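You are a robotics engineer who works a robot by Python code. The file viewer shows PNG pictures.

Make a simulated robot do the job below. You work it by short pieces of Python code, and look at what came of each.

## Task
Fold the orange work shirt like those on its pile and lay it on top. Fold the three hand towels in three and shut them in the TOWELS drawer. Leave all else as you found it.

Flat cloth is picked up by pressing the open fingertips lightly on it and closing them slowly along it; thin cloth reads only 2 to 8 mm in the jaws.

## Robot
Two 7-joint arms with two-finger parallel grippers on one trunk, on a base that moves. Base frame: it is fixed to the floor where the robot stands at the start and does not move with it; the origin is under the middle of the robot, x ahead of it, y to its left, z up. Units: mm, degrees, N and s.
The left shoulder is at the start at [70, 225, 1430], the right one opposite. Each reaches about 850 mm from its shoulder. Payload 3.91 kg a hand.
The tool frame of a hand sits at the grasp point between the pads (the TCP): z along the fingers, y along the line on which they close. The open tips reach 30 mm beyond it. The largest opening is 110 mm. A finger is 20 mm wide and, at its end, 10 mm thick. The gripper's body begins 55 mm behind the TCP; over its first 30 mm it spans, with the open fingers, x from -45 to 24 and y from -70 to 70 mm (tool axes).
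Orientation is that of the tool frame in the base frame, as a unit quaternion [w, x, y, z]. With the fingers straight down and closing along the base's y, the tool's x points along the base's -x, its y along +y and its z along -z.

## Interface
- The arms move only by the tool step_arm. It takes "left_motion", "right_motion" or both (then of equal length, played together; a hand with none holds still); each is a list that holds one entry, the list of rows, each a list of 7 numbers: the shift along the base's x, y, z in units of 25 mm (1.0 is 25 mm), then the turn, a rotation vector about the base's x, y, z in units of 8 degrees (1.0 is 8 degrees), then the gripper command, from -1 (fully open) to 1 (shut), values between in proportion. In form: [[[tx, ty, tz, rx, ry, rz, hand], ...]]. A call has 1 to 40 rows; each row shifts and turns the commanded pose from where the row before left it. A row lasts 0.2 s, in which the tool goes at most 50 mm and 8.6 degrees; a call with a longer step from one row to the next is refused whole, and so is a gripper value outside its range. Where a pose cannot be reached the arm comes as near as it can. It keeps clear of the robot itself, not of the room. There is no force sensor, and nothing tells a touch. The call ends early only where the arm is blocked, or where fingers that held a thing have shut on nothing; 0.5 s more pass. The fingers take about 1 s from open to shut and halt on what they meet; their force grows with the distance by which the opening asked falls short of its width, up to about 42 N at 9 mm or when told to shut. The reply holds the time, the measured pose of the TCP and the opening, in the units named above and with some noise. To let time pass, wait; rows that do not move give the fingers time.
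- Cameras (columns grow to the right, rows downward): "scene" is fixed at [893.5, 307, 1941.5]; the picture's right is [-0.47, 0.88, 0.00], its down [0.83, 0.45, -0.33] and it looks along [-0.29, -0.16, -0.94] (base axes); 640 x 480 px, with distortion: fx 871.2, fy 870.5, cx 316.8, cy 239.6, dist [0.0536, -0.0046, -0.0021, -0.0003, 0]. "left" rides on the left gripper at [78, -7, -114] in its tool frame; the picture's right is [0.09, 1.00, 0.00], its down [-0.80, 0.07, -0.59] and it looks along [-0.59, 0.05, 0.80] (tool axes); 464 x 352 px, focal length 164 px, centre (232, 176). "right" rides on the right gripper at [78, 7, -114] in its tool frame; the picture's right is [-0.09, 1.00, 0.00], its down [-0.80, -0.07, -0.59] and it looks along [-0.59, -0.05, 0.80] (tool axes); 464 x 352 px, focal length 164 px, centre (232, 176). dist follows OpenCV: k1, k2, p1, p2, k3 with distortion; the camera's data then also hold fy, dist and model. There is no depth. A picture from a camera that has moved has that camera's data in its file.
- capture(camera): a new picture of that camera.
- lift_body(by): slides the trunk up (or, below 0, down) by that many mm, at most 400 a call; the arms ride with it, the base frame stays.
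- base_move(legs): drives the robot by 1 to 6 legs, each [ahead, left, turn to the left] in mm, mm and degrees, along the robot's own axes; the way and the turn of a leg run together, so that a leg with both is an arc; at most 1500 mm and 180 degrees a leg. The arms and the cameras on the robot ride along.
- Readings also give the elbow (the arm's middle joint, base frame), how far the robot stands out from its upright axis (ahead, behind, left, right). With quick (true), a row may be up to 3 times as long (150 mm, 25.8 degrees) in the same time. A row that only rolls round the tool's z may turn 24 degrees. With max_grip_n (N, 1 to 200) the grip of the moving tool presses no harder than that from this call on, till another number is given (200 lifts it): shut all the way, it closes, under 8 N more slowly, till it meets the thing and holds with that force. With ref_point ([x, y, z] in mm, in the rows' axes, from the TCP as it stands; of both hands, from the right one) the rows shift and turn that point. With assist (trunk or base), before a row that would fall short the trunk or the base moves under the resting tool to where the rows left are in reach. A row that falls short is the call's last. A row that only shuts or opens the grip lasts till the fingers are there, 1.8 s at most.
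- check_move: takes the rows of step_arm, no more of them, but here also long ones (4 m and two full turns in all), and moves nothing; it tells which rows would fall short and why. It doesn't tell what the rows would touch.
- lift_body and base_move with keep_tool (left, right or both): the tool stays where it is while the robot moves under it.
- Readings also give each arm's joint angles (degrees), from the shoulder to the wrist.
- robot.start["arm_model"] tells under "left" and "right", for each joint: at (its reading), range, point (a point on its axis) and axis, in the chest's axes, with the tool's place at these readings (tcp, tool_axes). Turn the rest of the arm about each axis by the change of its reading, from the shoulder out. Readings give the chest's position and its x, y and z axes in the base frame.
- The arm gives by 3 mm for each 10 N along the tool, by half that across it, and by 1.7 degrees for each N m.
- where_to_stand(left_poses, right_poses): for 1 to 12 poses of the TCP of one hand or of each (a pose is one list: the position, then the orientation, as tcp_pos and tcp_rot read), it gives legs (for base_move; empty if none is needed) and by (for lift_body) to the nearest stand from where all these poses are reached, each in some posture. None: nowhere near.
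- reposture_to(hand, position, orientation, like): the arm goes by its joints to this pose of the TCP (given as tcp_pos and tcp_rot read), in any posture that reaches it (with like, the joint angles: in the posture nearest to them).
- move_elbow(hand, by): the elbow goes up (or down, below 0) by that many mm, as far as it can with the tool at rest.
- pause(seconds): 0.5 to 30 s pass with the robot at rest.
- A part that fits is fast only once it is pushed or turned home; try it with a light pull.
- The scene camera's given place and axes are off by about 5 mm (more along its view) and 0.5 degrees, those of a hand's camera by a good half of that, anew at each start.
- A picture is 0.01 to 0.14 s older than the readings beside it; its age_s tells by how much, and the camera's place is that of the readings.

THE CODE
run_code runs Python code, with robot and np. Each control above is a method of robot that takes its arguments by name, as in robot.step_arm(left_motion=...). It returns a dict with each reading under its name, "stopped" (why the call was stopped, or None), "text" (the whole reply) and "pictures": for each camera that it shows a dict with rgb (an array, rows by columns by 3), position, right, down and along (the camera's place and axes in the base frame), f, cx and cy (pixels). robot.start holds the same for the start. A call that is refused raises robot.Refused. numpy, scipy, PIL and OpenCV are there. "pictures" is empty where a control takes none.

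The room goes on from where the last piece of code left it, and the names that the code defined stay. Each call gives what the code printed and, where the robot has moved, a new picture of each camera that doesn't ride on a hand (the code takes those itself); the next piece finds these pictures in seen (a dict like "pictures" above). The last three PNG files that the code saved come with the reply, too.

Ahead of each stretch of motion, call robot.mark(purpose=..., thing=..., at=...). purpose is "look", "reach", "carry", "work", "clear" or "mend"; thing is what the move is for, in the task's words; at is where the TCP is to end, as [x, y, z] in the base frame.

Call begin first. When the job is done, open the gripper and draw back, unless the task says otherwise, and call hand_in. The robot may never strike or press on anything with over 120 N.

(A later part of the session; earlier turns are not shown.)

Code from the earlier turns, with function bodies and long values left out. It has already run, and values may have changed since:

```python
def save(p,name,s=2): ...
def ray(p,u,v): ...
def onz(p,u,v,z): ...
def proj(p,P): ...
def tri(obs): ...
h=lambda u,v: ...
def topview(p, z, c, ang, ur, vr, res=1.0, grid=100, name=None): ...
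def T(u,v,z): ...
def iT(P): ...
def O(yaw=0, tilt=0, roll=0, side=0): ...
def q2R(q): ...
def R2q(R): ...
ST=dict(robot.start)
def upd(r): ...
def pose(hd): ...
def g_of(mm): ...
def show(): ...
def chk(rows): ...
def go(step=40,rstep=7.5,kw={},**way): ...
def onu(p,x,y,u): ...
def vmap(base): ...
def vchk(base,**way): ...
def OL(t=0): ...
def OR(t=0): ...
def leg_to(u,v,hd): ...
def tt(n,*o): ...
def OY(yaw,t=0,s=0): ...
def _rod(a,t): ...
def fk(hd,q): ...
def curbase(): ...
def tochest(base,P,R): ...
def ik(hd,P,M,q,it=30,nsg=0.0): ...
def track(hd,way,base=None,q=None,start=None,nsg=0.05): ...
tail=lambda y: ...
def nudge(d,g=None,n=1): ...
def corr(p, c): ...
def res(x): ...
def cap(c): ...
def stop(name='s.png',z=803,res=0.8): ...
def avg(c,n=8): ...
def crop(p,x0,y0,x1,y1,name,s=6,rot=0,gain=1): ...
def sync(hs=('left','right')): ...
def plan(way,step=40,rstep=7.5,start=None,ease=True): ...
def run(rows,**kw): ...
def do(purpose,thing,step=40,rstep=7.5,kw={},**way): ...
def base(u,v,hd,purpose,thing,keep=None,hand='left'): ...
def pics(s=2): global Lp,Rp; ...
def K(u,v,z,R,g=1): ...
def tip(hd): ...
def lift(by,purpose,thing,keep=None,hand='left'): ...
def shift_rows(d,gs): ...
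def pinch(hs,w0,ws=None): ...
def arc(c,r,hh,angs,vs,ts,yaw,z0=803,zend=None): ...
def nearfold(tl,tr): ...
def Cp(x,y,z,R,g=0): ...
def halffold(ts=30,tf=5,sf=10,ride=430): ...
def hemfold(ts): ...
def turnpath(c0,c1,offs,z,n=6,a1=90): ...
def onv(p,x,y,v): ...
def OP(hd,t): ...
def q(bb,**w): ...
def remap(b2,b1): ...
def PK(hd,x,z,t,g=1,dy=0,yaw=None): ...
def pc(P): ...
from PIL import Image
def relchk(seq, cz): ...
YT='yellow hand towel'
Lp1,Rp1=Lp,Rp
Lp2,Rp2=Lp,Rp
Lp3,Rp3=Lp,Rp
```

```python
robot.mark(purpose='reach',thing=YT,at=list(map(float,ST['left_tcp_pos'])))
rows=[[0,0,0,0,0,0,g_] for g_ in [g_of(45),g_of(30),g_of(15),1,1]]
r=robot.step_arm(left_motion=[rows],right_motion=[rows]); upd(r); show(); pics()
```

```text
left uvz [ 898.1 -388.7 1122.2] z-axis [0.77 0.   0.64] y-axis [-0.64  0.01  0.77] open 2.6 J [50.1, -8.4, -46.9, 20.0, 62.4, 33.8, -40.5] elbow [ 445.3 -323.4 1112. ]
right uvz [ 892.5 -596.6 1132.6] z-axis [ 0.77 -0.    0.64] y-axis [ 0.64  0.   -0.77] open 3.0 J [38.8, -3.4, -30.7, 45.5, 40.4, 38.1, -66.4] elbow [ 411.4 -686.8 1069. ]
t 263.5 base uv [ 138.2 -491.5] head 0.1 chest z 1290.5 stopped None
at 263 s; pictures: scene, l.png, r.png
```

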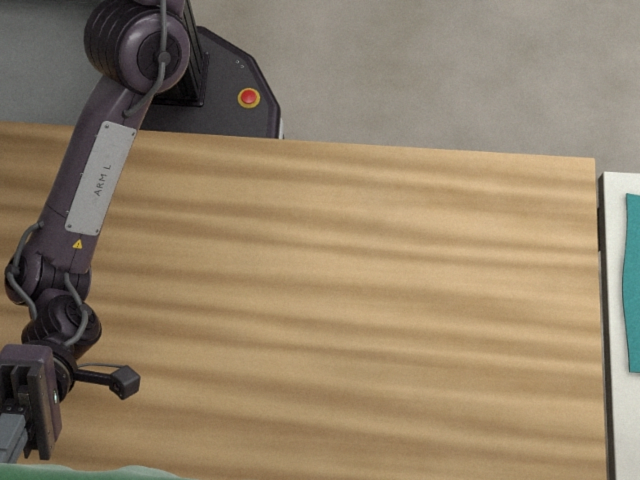

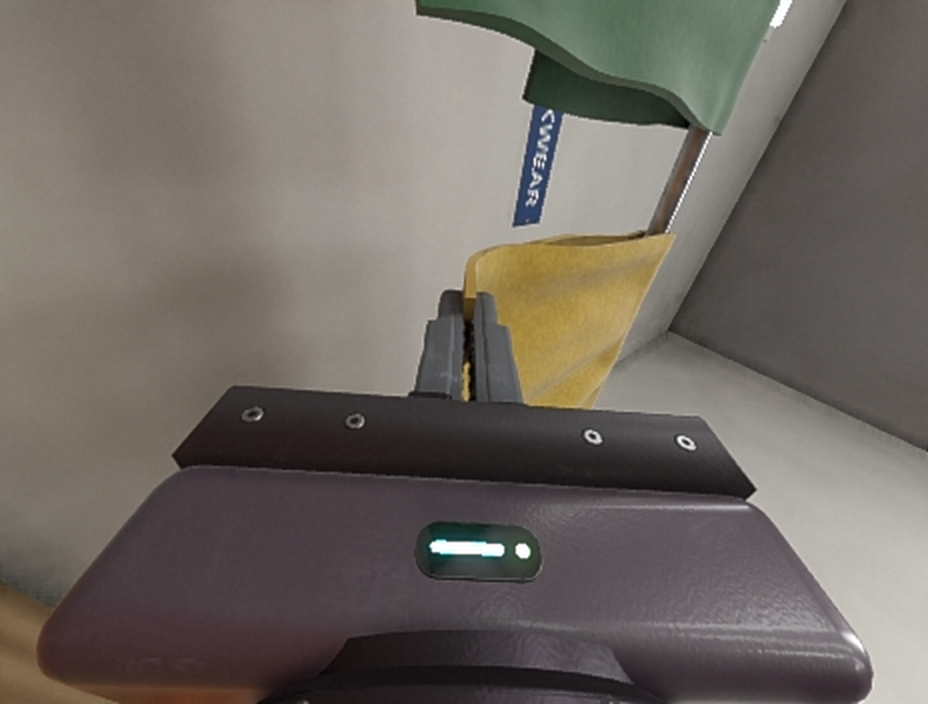

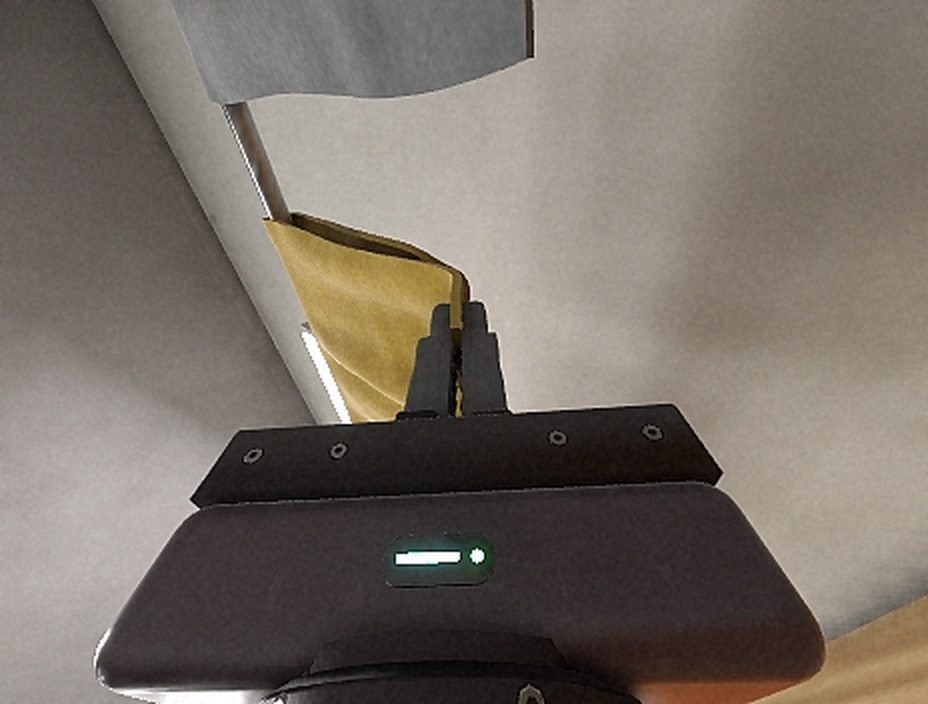

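```python
ok=do('carry',YT,step=30,left=[K(830,-386,1170,OY(-90,112)),K(745,-383,1205,OY(-90,85))],right=[K(828,-599,1174,OY(90,112)),K(745,-602,1205,OY(90,85))])
if ok:
    base(-110,-492,0,'carry',YT)
pics()
```

```text
left uvz [ 715.4 -382.  1207.3] z-axis [ 1.   -0.   -0.09] y-axis [0.09 0.   1.  ] open 2.6 J [36.6, 31.9, -58.9, 123.1, 59.4, -57.9, -84.7] elbow [ 376.6 -121.1 1086. ]
right uvz [ 715.5 -601.8 1208.8] z-axis [ 1.    0.   -0.09] y-axis [-0.09  0.   -1.  ] open 3.0 J [17.4, 12.5, -37.6, 124.6, 48.6, -48.4, -103.6] elbow [ 314.3 -767.9 1014. ]
t 266.1 base uv [ 138.2 -491.5] head 0.1 chest z 1290.9 stopped None
left uvz [ 469.7 -384.1 1207. ] z-axis [ 1.   -0.01 -0.09] y-axis [0.09 0.   1.  ] open 2.6 J [36.6, 31.9, -58.9, 123.1, 59.3, -57.9, -84.6] elbow [ 131.8 -121.1 1086. ]
right uvz [ 468.6 -604.1 1208.1] z-axis [ 1.   -0.   -0.09] y-axis [-0.09  0.   -1.  ] open 3.0 J [17.3, 12.5, -37.5, 124.6, 48.5, -48.4, -103.4] elbow [  65.9 -768.6 1014. ]
t 268.9 base uv [-106.  -487.7] head -0.4 chest z 1290.8 stopped None
at 270 s; pictures: scene, l.png, r.png
```

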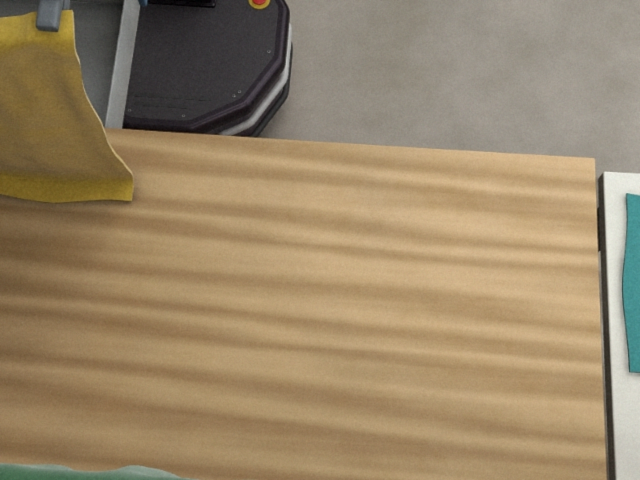

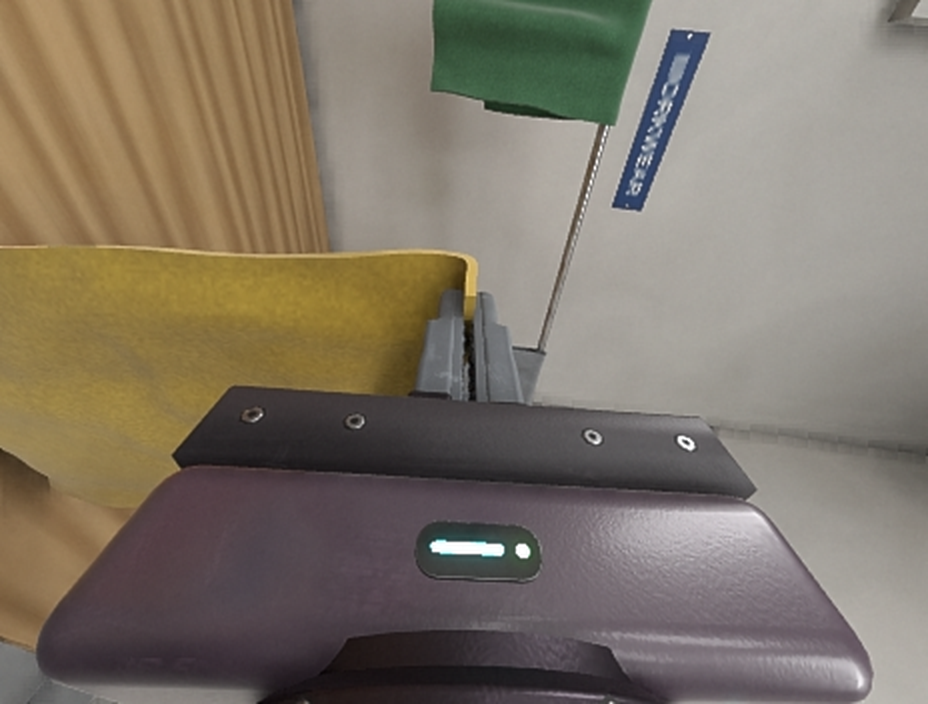

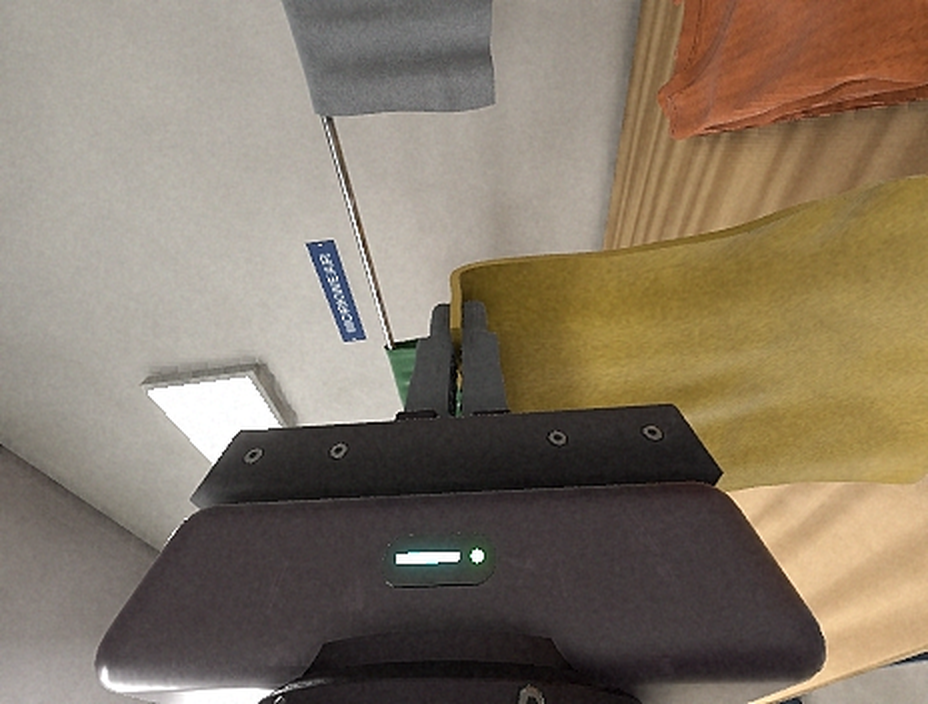

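```python
Sy=avg('scene',4); Ly=avg('left',3); Ry=avg('right',3)
crop(Sy,0,0,240,240,'c.png',4)
def oz(p,x,y,z): return np.round(iT(onz(p,x,y,z)),1)
print(oz(Sy,131,200,803),oz(Sy,133,178,805),oz(Sy,0,194,803),oz(Sy,73,12,1205))
print('R far-left bottom', oz(Ry,*h(920,484),803))
print(tip('left'),tip('right'))
```

```text
[ 516.7 -383.5  803. ] [ 484.2 -384.7  805. ] [ 520.6 -566.2  803. ] [ 476.7 -361.8 1205. ]
R far-left bottom [ 492.6 -371.7  803. ]
[ 499.6 -384.3 1204.3] [ 498.5 -604.1 1205.5]
at 271 s; pictures: c.png
```

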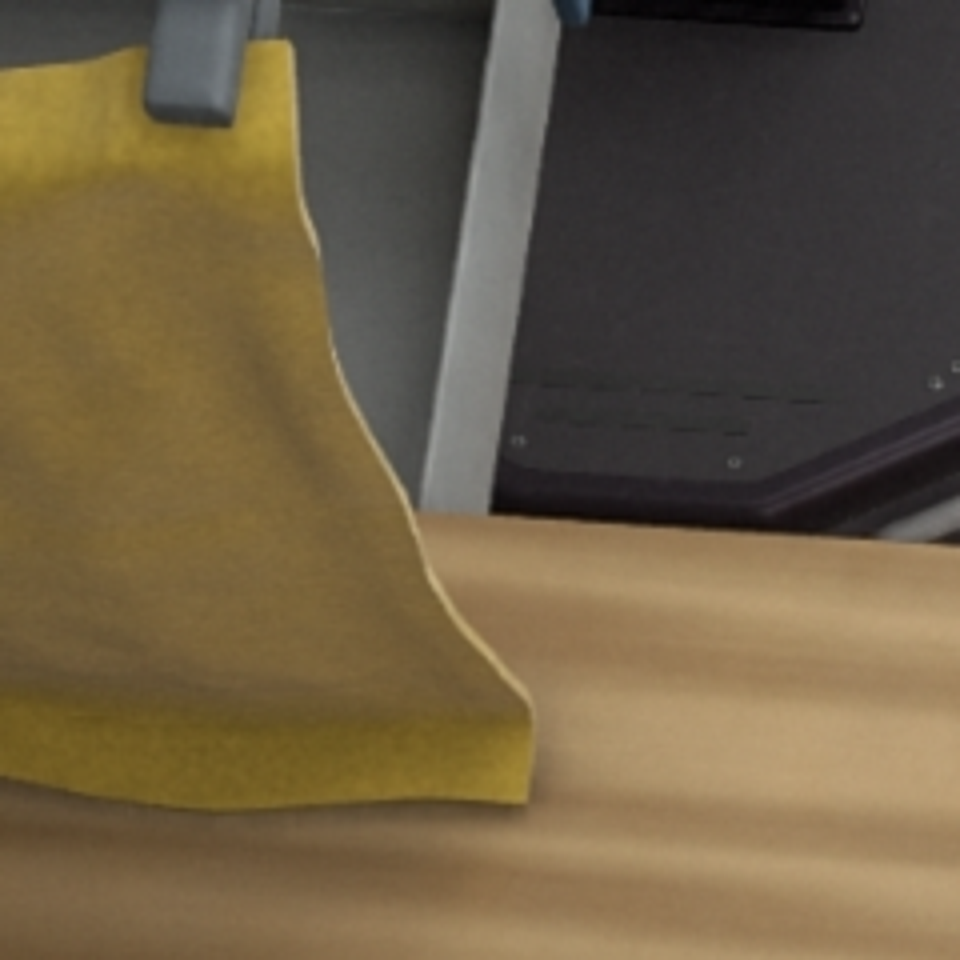

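```python
print('blue inner top edge (220 open)',oz(Sy,0,21,768),oz(Sy,121,29,768),' outer',oz(Sy,0,9,768),oz(Sy,127,15,768))
for z in [670,680,690]: print(z,'floor/front edge',oz(Sy,0,50,z),oz(Sy,112,58,z))
for z in [745,755,765]: print(z,'wall top inner',oz(Sy,118,32,z),oz(Sy,106,127,z))
Sd=cap('scene'); crop(Sd,60,0,180,140,'c.png',7,0,1.5)
```

```text
blue inner top edge (220 open) [ 224.3 -631.9  768. ] [ 224.1 -445.5  768. ]  outer [ 203.3 -635.6  768. ] [ 198.8 -439.7  768. ]
670 floor/front edge [ 218.5 -667.5  670. ] [ 219.5 -482.6  670. ]
680 floor/front edge [ 224.2 -663.   680. ] [ 225.1 -479.5  680. ]
690 floor/front edge [ 229.9 -658.4  690. ] [ 230.8 -476.4  690. ]
745 wall top inner [ 215.7 -456.5  745. ] [ 380. -452.  745.]
755 wall top inner [ 221.8 -453.4  755. ] [ 384.7 -448.9  755. ]
765 wall top inner [ 227.9 -450.3  765. ] [ 389.4 -445.9  765. ]
at 271 s; pictures: c.png
```

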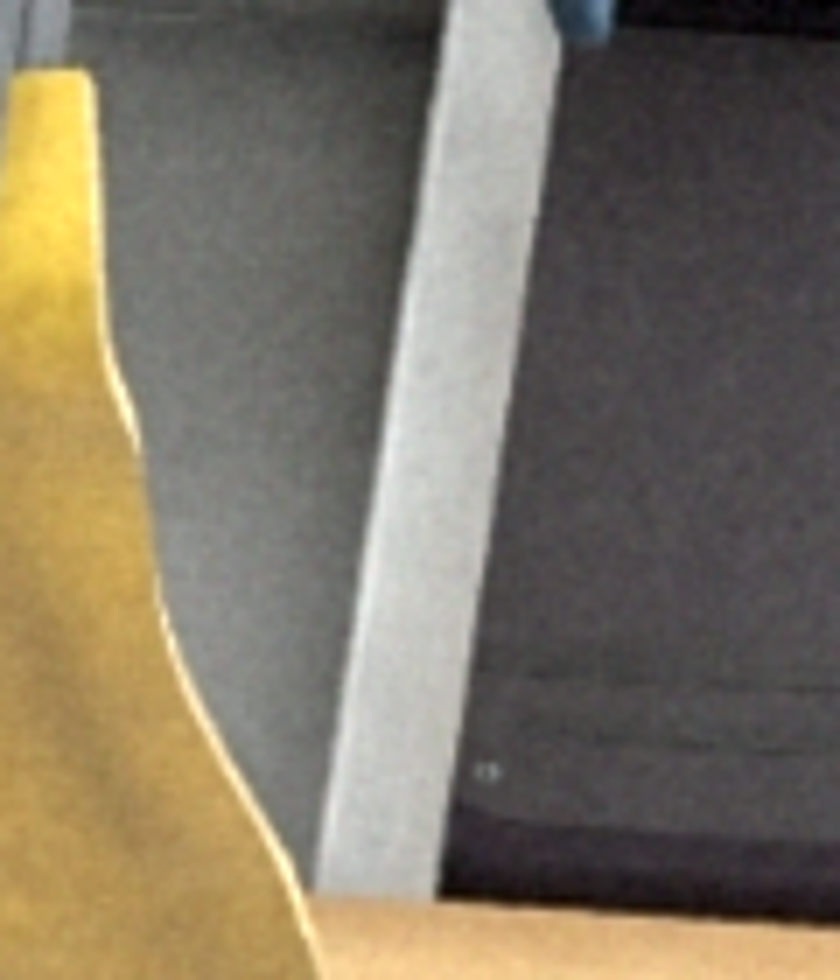

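```python
def pr(u,z,t,vc,w,g=1,du=0,dz=0): return K(u+du,vc+w,z+dz,OY(-90,t),g),K(u-du,vc-w,z-dz,OY(90,t),g)
def both(purpose,thing,ks,**kw): return do(purpose,thing,left=[k[0] for k in ks],right=[k[1] for k in ks],**kw)
base(-200,-615,0,'carry',YT)
both('carry',YT,[pr(385,1140,52,-615,112)],step=20,rstep=6)
robot.pause(seconds=0.6)
pics()
```

```text
left uvz [ 375.6 -510.1 1207.2] z-axis [ 1.   -0.   -0.09] y-axis [0.09 0.   1.  ] open 2.6 J [36.6, 31.9, -58.9, 123.1, 59.4, -57.9, -84.6] elbow [  36.9 -248.3 1086. ]
right uvz [ 375.3 -730.1 1208.1] z-axis [ 1.    0.   -0.09] y-axis [-0.09  0.   -1.  ] open 3.0 J [17.3, 12.6, -37.5, 124.6, 48.5, -48.4, -103.4] elbow [ -25.8 -896.1 1014. ]
t 273.4 base uv [-197. -619.] head 0.0 chest z 1290.8 stopped None
right lag [ 0.7  1.2 -1. ]
left uvz [ 362.1 -502.8 1157.5] z-axis [ 0.79 -0.   -0.62] y-axis [ 0.62 -0.    0.79] open 2.6 J [33.9, 21.9, -42.6, 121.0, 45.8, -94.0, -89.0] elbow [  40.8 -292.9 1064. ]
right uvz [ 362.1 -725.8 1157.5] z-axis [ 0.79 -0.   -0.62] y-axis [-0.62 -0.   -0.79] open 3.0 J [45.7, 25.7, -57.0, 117.6, 73.1, -98.2, -102.8] elbow [  77.2 -957.  1105. ]
t 276.6 base uv [-197. -619.] head 0.0 chest z 1290.4 stopped None
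at 279 s; pictures: scene, l.png, r.png
```

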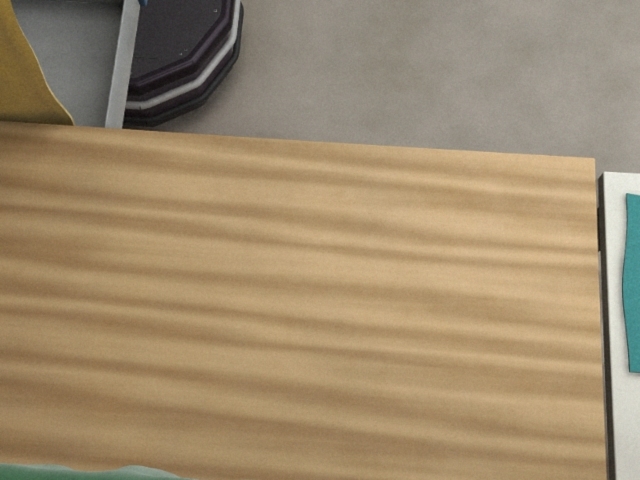

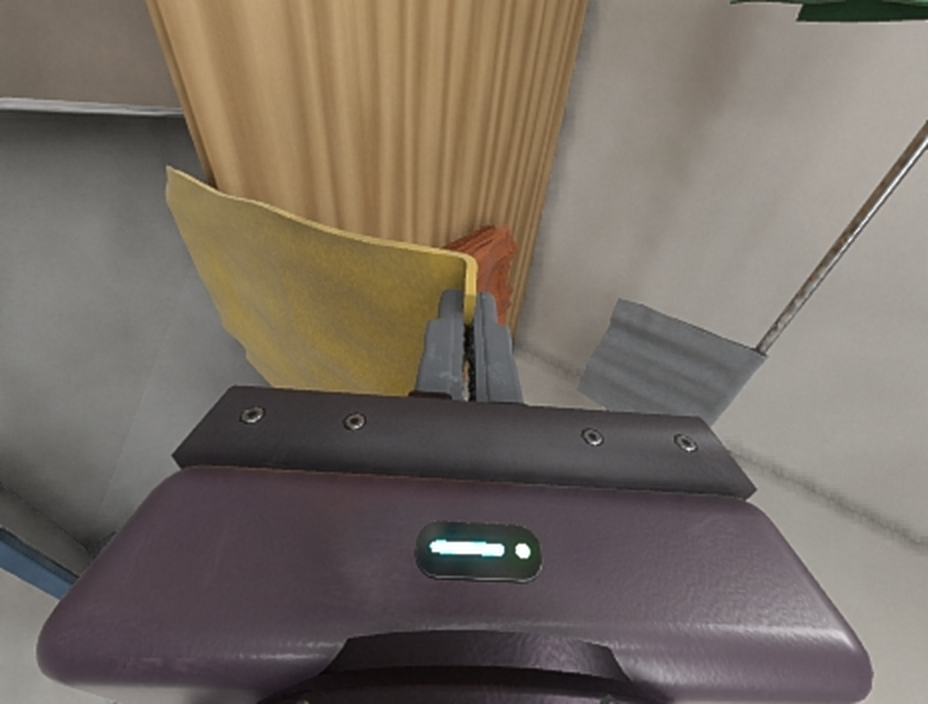

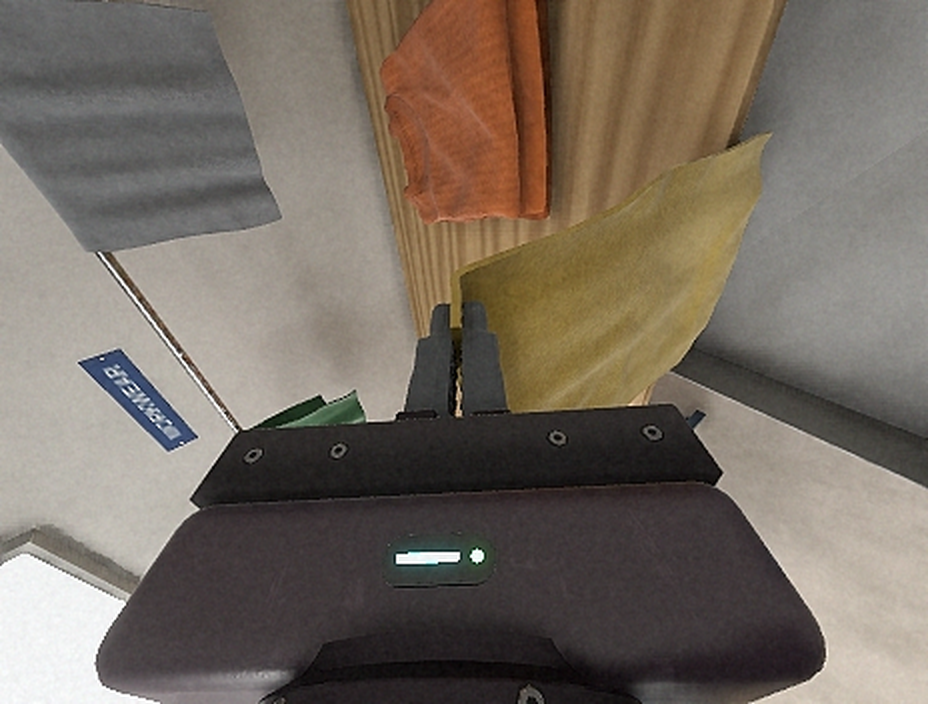

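```python
for z in [690,700,710,720]:
    print(z,oz(Lp,*h(167,166),z),oz(Rp,*h(771,132),z), oz(Lp,*h(222,322),z), oz(Rp,*h(704,326),z))
print('floor corner R-front', oz(Lp,*h(103,537),680), ' floor right edge', oz(Lp,*h(165,365),680))
print('table edge', oz(Lp,*h(150,0),800),oz(Lp,*h(215,186),800),oz(Rp,*h(780,0),800),oz(Rp,*h(728,143),800))
print(oz(cap('scene'),74,124,800))
```

```text
690 [ 399.6 -506.9  690. ] [ 404.3 -760.5  690. ] [ 391.3 -713.7  690. ] [ 393.6 -514.9  690. ]
700 [ 397.2 -505.4  700. ] [ 401.7 -761.3  700. ] [ 389.  -708.3  700. ] [ 391.3 -520.4  700. ]
710 [ 394.7 -503.8  710. ] [ 399.2 -762.2  710. ] [ 386.7 -702.9  710. ] [ 388.9 -525.9  710. ]
720 [ 392.3 -502.3  720. ] [ 396.6 -763.1  720. ] [ 384.4 -697.5  720. ] [ 386.6 -531.4  720. ]
floor corner R-front [ 141.1 -996.7  680. ]  floor right edge [ 308.5 -755.1  680. ]
table edge [ 403.2 -378.3  800. ] [ 405.5 -509.2  800. ] [ 402.7 -855.2  800. ] [ 405.9 -762.1  800. ]
[ 404.5 -481.7  800. ]
at 279 s; pictures: none, as the robot has not moved
```

```python
from scipy.spatial.transform import Rotation as Rot
def toolray(hd,p,x,y):
    P=np.array(ST[hd+'_tcp_pos']); w,x_,y_,z_=ST[hd+'_tcp_rot']; Rm=Rot.from_quat([x_,y_,z_,w]).as_matrix()
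    d=np.array(p['along'])+np.array(p['right'])*(x-p['cx'])/p['f']+np.array(p['down'])*(y-p['cy'])/p['f']
    return Rm.T@(np.array(p['position'])-P), Rm.T@d
def depth(hd,p,x,y,lat):
    o,d=toolray(hd,p,*h(x,y)); s=(lat-o[0])/d[0]; return np.round(o+s*d,1)
for lat_ in [15,18,22]:
    print(lat_,depth('left',Lp,470,297,lat_),depth('right',Rp,455,331,lat_))
print('tips',depth('left',Lp,452,290,10),depth('right',Rp,474,301,10))
a_=avg('left',4); b_=avg('right',4)
im=np.hstack([a_['rgb'][115:205,205:265],b_['rgb'][115:205,200:260]])
Image.fromarray(im.astype(np.uint8)).resize((960,720),Image.BICUBIC).save('c.png')
```

```text
15 [15.   0.9 10.6] [15.  -0.1 -7. ]
18 [18.   0.5  4.6] [ 18.    0.3 -11.7]
22 [22.   0.  -3.4] [ 22.    0.9 -18. ]
tips [10.  -6.8 26.3] [10.   7.5 25.6]
at 279 s; pictures: c.png
```

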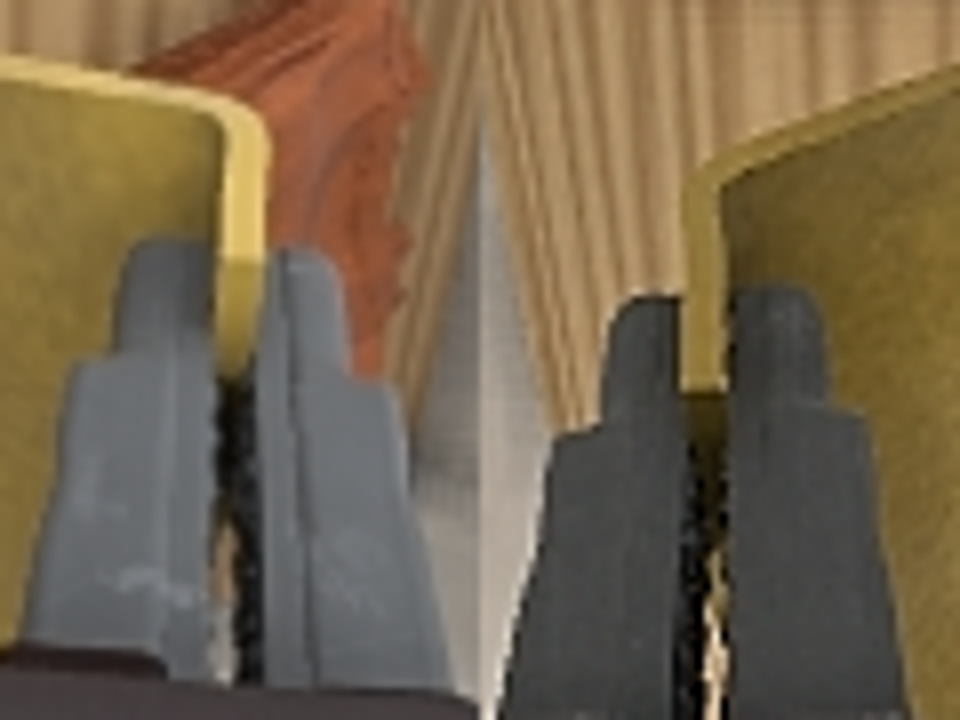

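```python
base(-280,-585,0,'carry',YT,keep='both')
vc=-615
ok=both('work',YT,[pr(378,1116,52,vc,112,dz=4),pr(338,1098,52,vc,112,dz=5),pr(290,1040,50,vc,112,dz=5),pr(237,977,46,vc,112,dz=5)],step=14,rstep=6)
pics()
```

```text
left uvz [ 362.9 -502.4 1158.3] z-axis [ 0.79 -0.   -0.62] y-axis [ 0.62 -0.    0.79] open 2.6 J [38.4, 6.2, -35.9, 101.1, 39.6, -85.1, -93.4] elbow [ -12.1 -337.  1067. ]
right uvz [ 363.1 -725.5 1157.8] z-axis [ 0.79 -0.   -0.61] y-axis [-0.61 -0.   -0.79] open 3.0 J [35.6, -0.3, -25.2, 101.6, 64.4, -81.8, -130.3] elbow [ -22.  -797.9 1058. ]
t 281.5 base uv [-280.8 -585.3] head 0.3 chest z 1291.2 stopped None
left uvz [ 215.8 -502.4 1002.6] z-axis [ 0.72  0.   -0.7 ] y-axis [0.7  0.   0.72] open 2.6 J [22.5, 28.7, -60.9, 119.8, 52.0, -80.3, -77.0] elbow [ -98.1 -228.9 1044. ]
right uvz [ 215.3 -726.   993.6] z-axis [ 0.72  0.   -0.7 ] y-axis [-0.7  -0.   -0.72] open 3.0 J [-5.7, -1.8, -25.8, 123.2, 55.6, -64.2, -127.3] elbow [-222.4 -789.6  992. ]
t 286.2 base uv [-280.8 -585.3] head 0.3 chest z 1291.3 stopped None
at 287 s; pictures: scene, l.png, r.png
```

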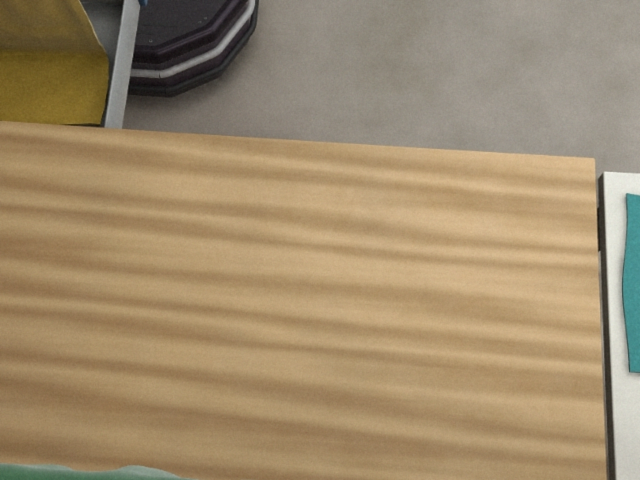

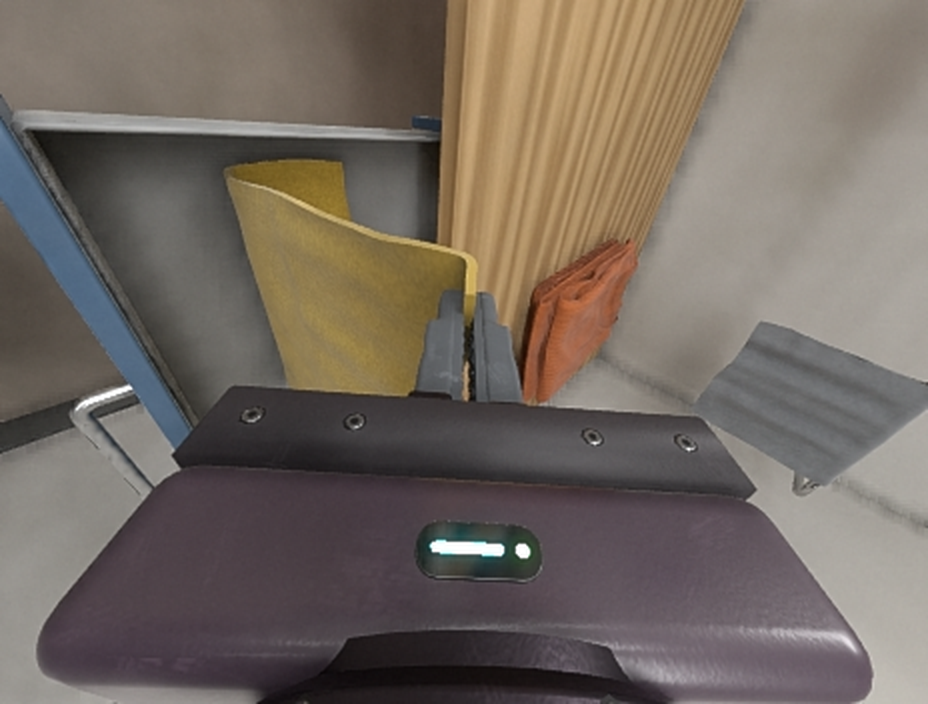

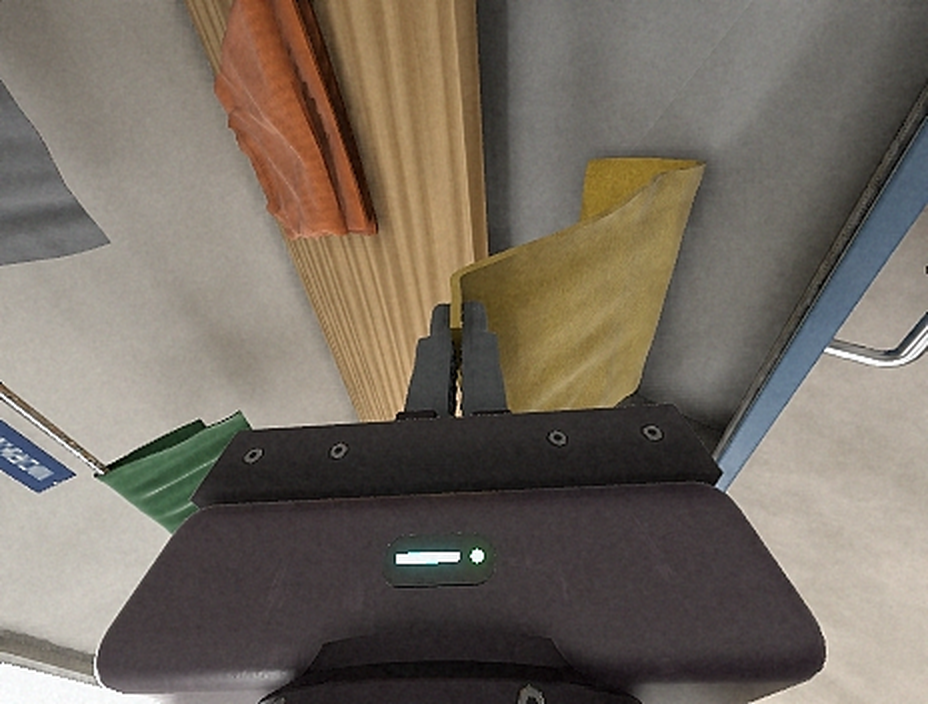

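```python
Sy=avg('scene',4)
crop(Sy,0,0,160,140,'c.png',6,0,1.4)
print('hem L',oz(Lp,*h(343,162),685),' hem R',oz(Rp,*h(588,159),685))
print('bend L',oz(Lp,*h(224,172),690),oz(Lp,*h(224,172),710),' bend R',oz(Rp,*h(706,164),690),oz(Rp,*h(706,164),710))
print('scene hem',oz(Sy,101,123,685),oz(Sy,50,123,685),' bend',oz(Sy,107,58,688),oz(Sy,0,52,688))
tt('hemL',(Lp,343,162),(Sy,202,246))
```

```text
hem L [ 341.9 -484.4  685. ]  hem R [ 333.  -753.4  685. ]
bend L [ 221.6 -489.8  690. ] [ 216.9 -486.4  710. ]  bend R [ 219.3 -751.6  690. ] [ 214.5 -754.6  710. ]
scene hem [ 345.4 -479.   685. ] [ 351.2 -559.2  685. ]  bend [ 230.3 -485.1  688. ] [ 232.4 -658.7  688. ]
hemL [ 343.4 -482.8  681.4] [2.1, 2.1]
at 287 s; pictures: c.png
```

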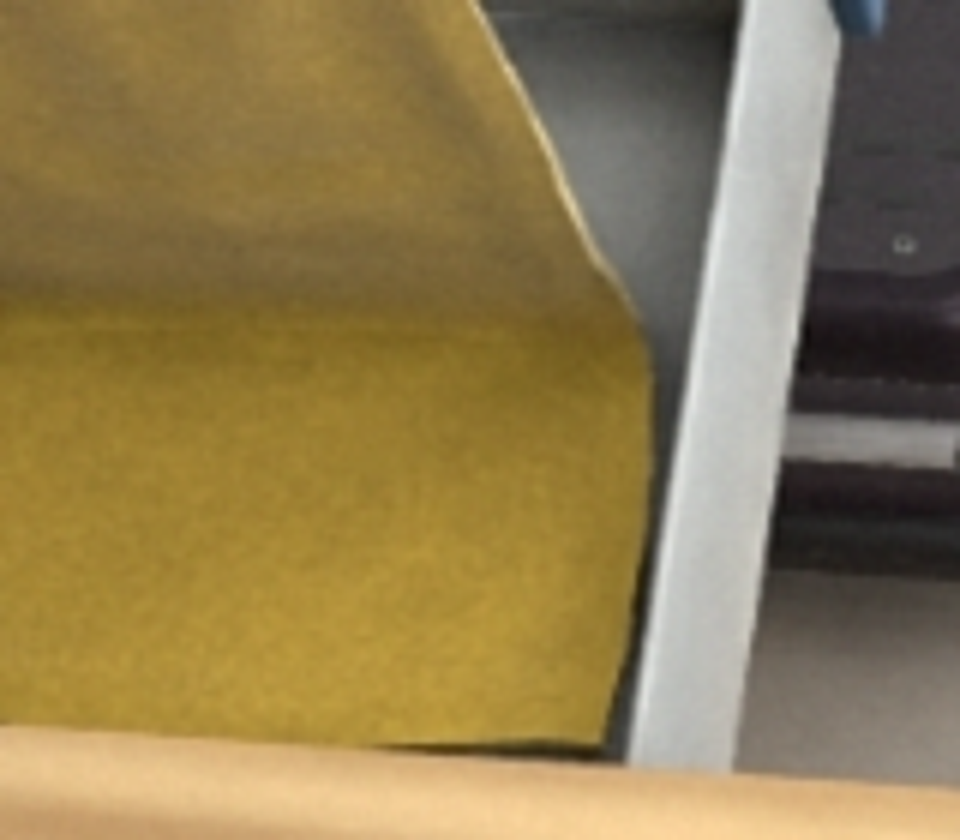

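```python
Ly=avg('left',8); Ry=avg('right',8)
crop(Ly,100,65,200,135,'l.png',10,0,1.5); crop(Ry,275,65,375,135,'r.png',10,0,1.5)
```

```text
at 287 s; pictures: l.png, r.png
```

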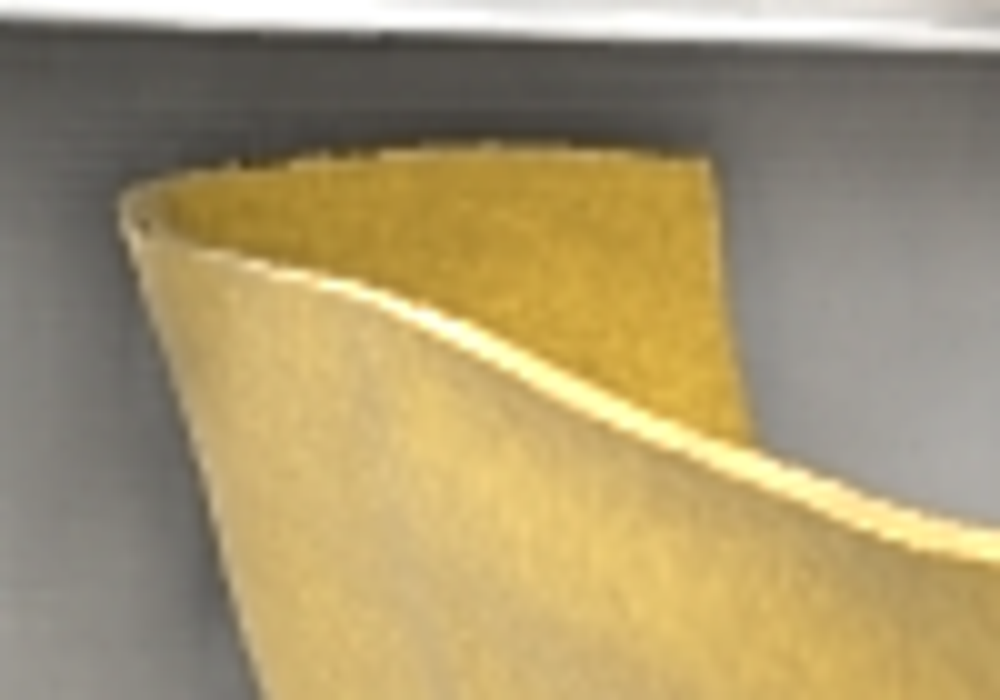

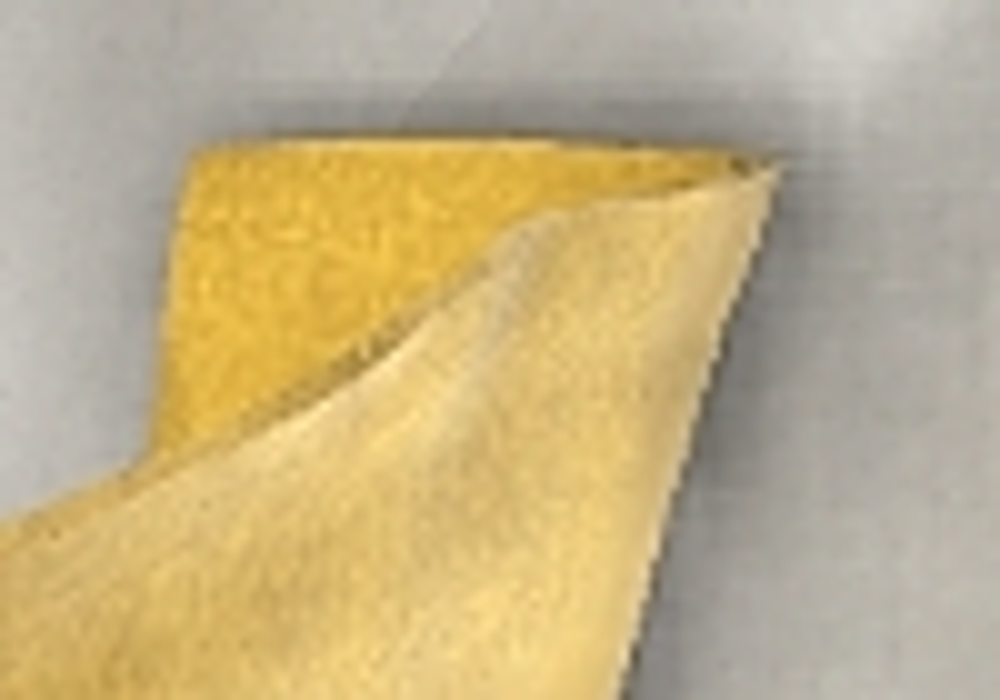

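```python
ok=both('work',YT,[pr(207,946,46,vc,112,dz=5),pr(222,909,44,vc,112,dz=5),pr(272,860,40,vc,112,dz=5)],step=13,rstep=6)
pics()
```

```text
left uvz [ 252.4 -502.3  888. ] z-axis [ 0.64  0.   -0.76] y-axis [0.76 0.   0.64] open 2.6 J [7.4, 14.6, -40.7, 101.0, 26.9, -64.5, -72.9] elbow [-157.8 -295.2 1002. ]
right uvz [ 253.1 -726.4  878.5] z-axis [ 0.65 -0.   -0.76] y-axis [-0.76 -0.   -0.65] open 3.0 J [-6.2, -7.3, -13.3, 103.5, 26.5, -55.4, -108.4] elbow [-223.3 -765.   994. ]
t 291.0 base uv [-280.8 -585.3] head 0.3 chest z 1291.2 stopped None
at 291 s; pictures: scene, l.png, r.png
```

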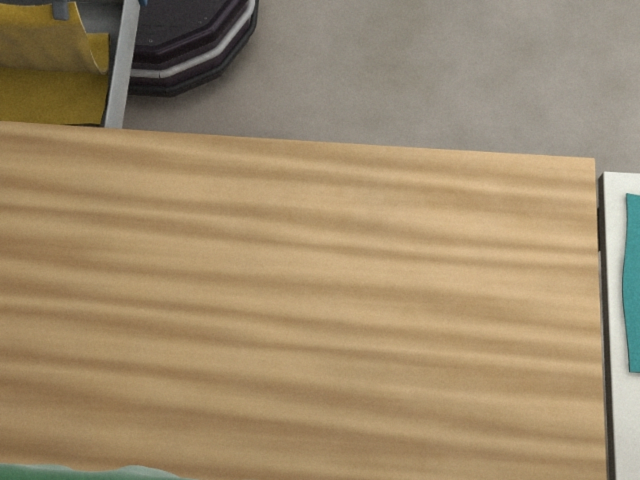

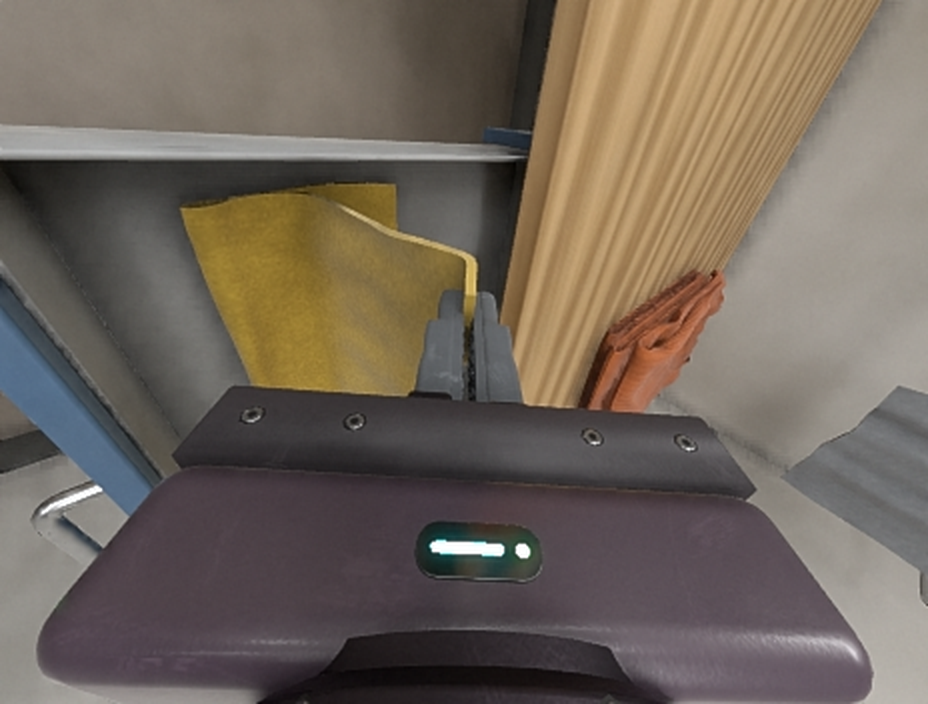

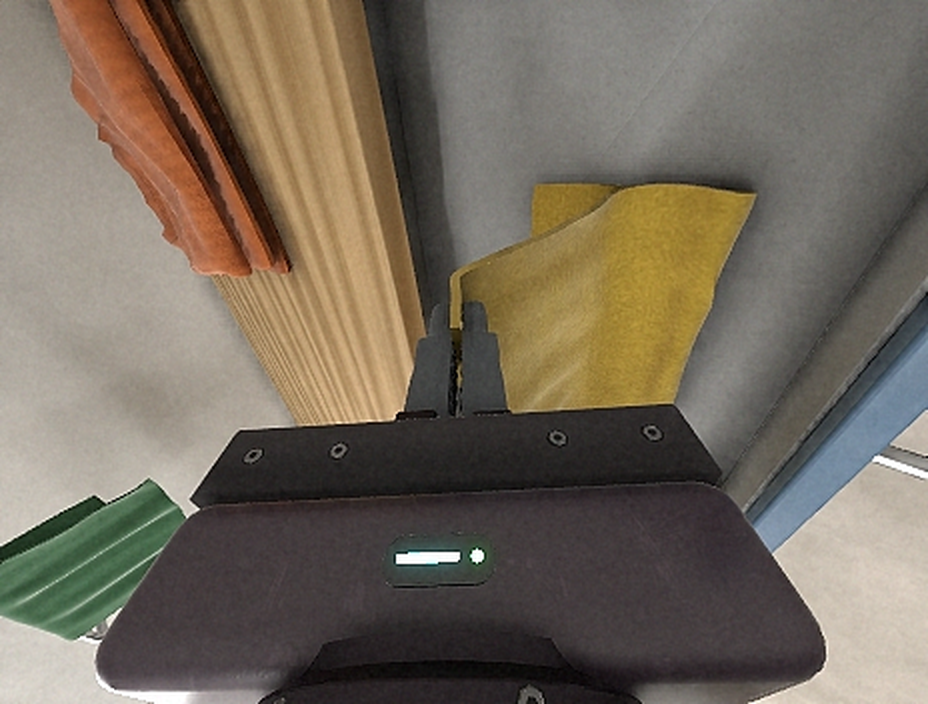

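```python
print('hem L',oz(Lp,*h(396,184),683),' hem R',oz(Rp,*h(535,185),683))
print('fold L',oz(Lp,*h(180,209),688),oz(Lp,*h(250,382),688),' fold R',oz(Rp,*h(757,194),688),oz(Rp,*h(712,305),688),oz(Rp,*h(678,402),688))
print('corner2 L',oz(Lp,*h(305,195),692),oz(Lp,*h(330,380),692),' R',oz(Rp,*h(615,193),692),oz(Rp,*h(585,400),692))
Sy=avg('scene',3); print('scene fold',oz(Sy,108,33,688),' corner2',oz(Sy,104,74,690),oz(Sy,0,66,690))
```

```text
hem L [ 341.1 -483.4  683. ]  hem R [ 332.3 -752.   683. ]
fold L [ 182.1 -491.5  688. ] [ 182.9 -638.5  688. ]  fold R [ 181.3 -753.9  688. ] [ 181.3 -680.3  688. ] [ 177.6 -584.3  688. ]
corner2 L [ 258.3 -486.5  692. ] [ 249.7 -666.2  692. ]  R [ 261.4 -751.1  692. ] [ 256.  -545.2  692. ]
scene fold [ 184.1 -490.   688. ]  corner2 [ 260.8 -485.2  690. ] [ 258.9 -653.3  690. ]
at 291 s; pictures: none, as the robot has not moved
```

```python
ok=both('work',YT,[pr(330,808,34,vc,112,dz=5),pr(308,781,30,vc,112,dz=5),pr(268,748,24,vc,112,dz=4,du=-1)],step=13,rstep=6)
pics()
```

```text
left uvz [ 254.2 -503.1  779.5] z-axis [ 0.4  -0.   -0.92] y-axis [0.92 0.   0.4 ] open 2.6 J [8.7, 3.2, -29.0, 80.0, 11.0, -64.6, -71.1] elbow [-148.  -351.2  998. ]
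right uvz [ 256.9 -727.1  771.7] z-axis [ 0.41 -0.   -0.91] y-axis [-0.91 -0.   -0.41] open 3.0 J [3.2, -6.8, -9.7, 81.4, 19.8, -60.1, -100.6] elbow [-174.8 -769.4  996. ]
t 294.6 base uv [-280.8 -585.3] head 0.3 chest z 1291.5 stopped None
at 295 s; pictures: scene, l.png, r.png
```

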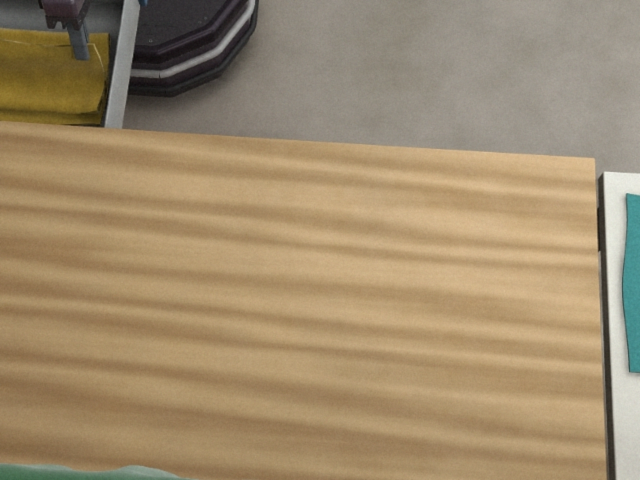

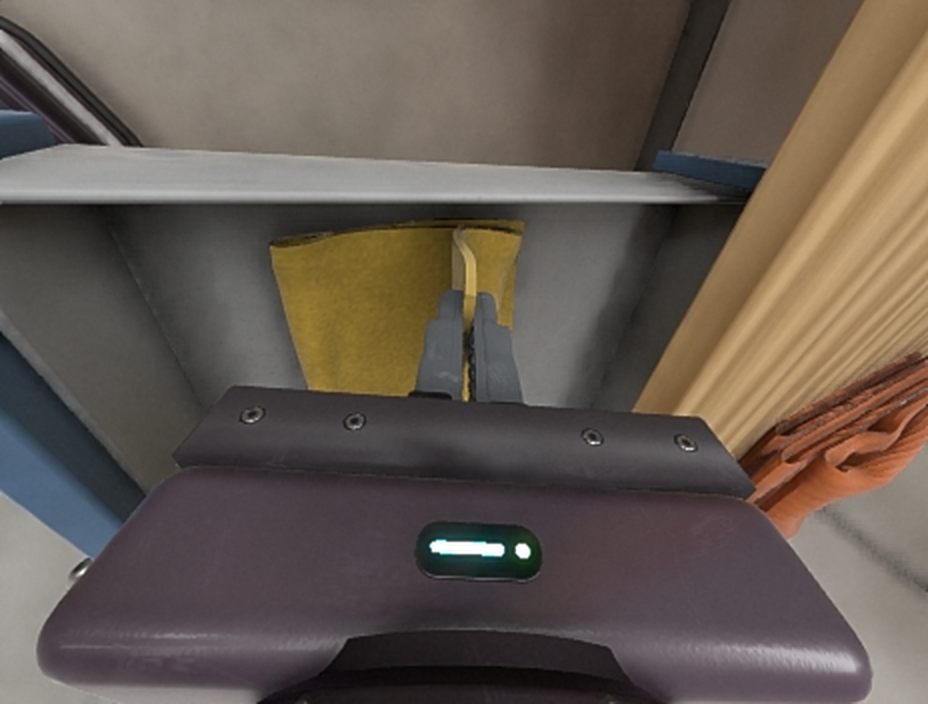

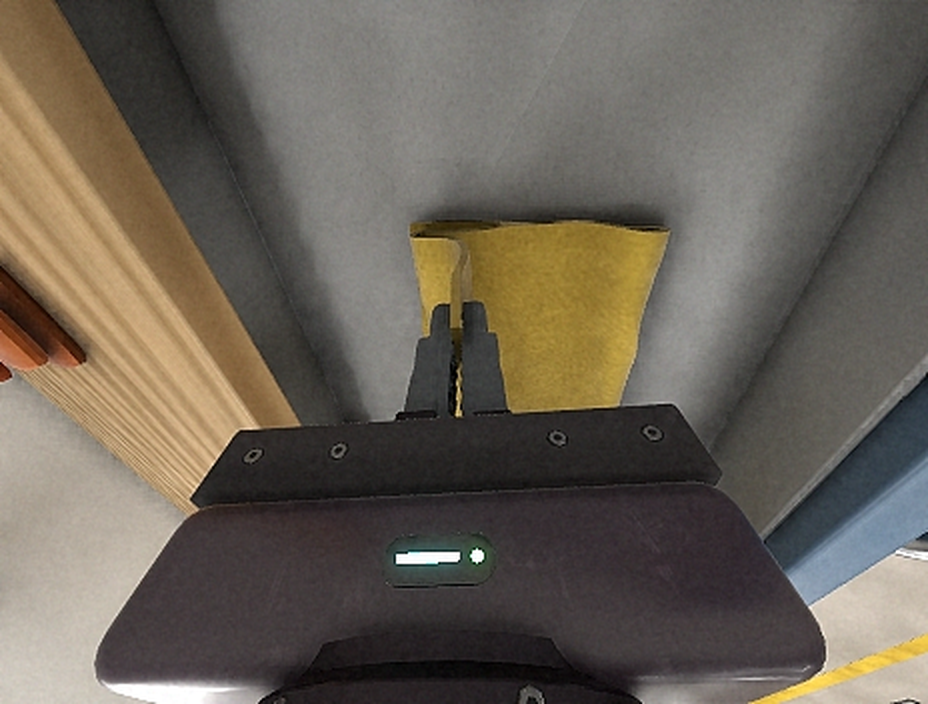

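```python
print('hem L',oz(Lp,*h(524,221),683),' hem R',oz(Rp,*h(411,223),683))
print('fold1 L',oz(Lp,*h(270,244),688),' R',oz(Rp,*h(670,230),688))
print('fold2 L',oz(Lp,*h(519,235),694),oz(Lp,*h(513,320),694),' R',oz(Rp,*h(411,237),694),oz(Rp,*h(424,330),694))
print('back wall',oz(Lp,*h(672,215),679),oz(Lp,*h(580,400),679),oz(Rp,*h(150,10),679),oz(Rp,*h(335,400),679),'front',oz(Lp,*h(100,215),679),oz(Rp,*h(850,180),679))
Sy=avg('scene',3); crop(Sy,0,0,160,140,'c.png',6,0,1.4)
print(oz(Sy,50,111,692),oz(Sy,97,110,692))
```

```text
hem L [ 339.1 -483.1  683. ]  hem R [ 329.9 -753.2  683. ]
fold1 L [ 182.9 -489.9  688. ]  R [ 183.1 -755.2  688. ]
fold2 L [ 329.6 -488.8  694. ] [ 339.  -556.1  694. ]  R [ 324.3 -747.8  694. ] [ 328.1 -677.4  694. ]
back wall [ 495.2 -482.2  679. ] [ 476.7 -702.9  679. ] [ 499.1 -877.3  679. ] [ 490.8 -536.2  679. ] front [ 119.8 -477.2  679. ] [ 125.9 -773.6  679. ]
[ 333.7 -560.   692. ] [ 326.5 -486.4  692. ]
at 295 s; pictures: c.png
```

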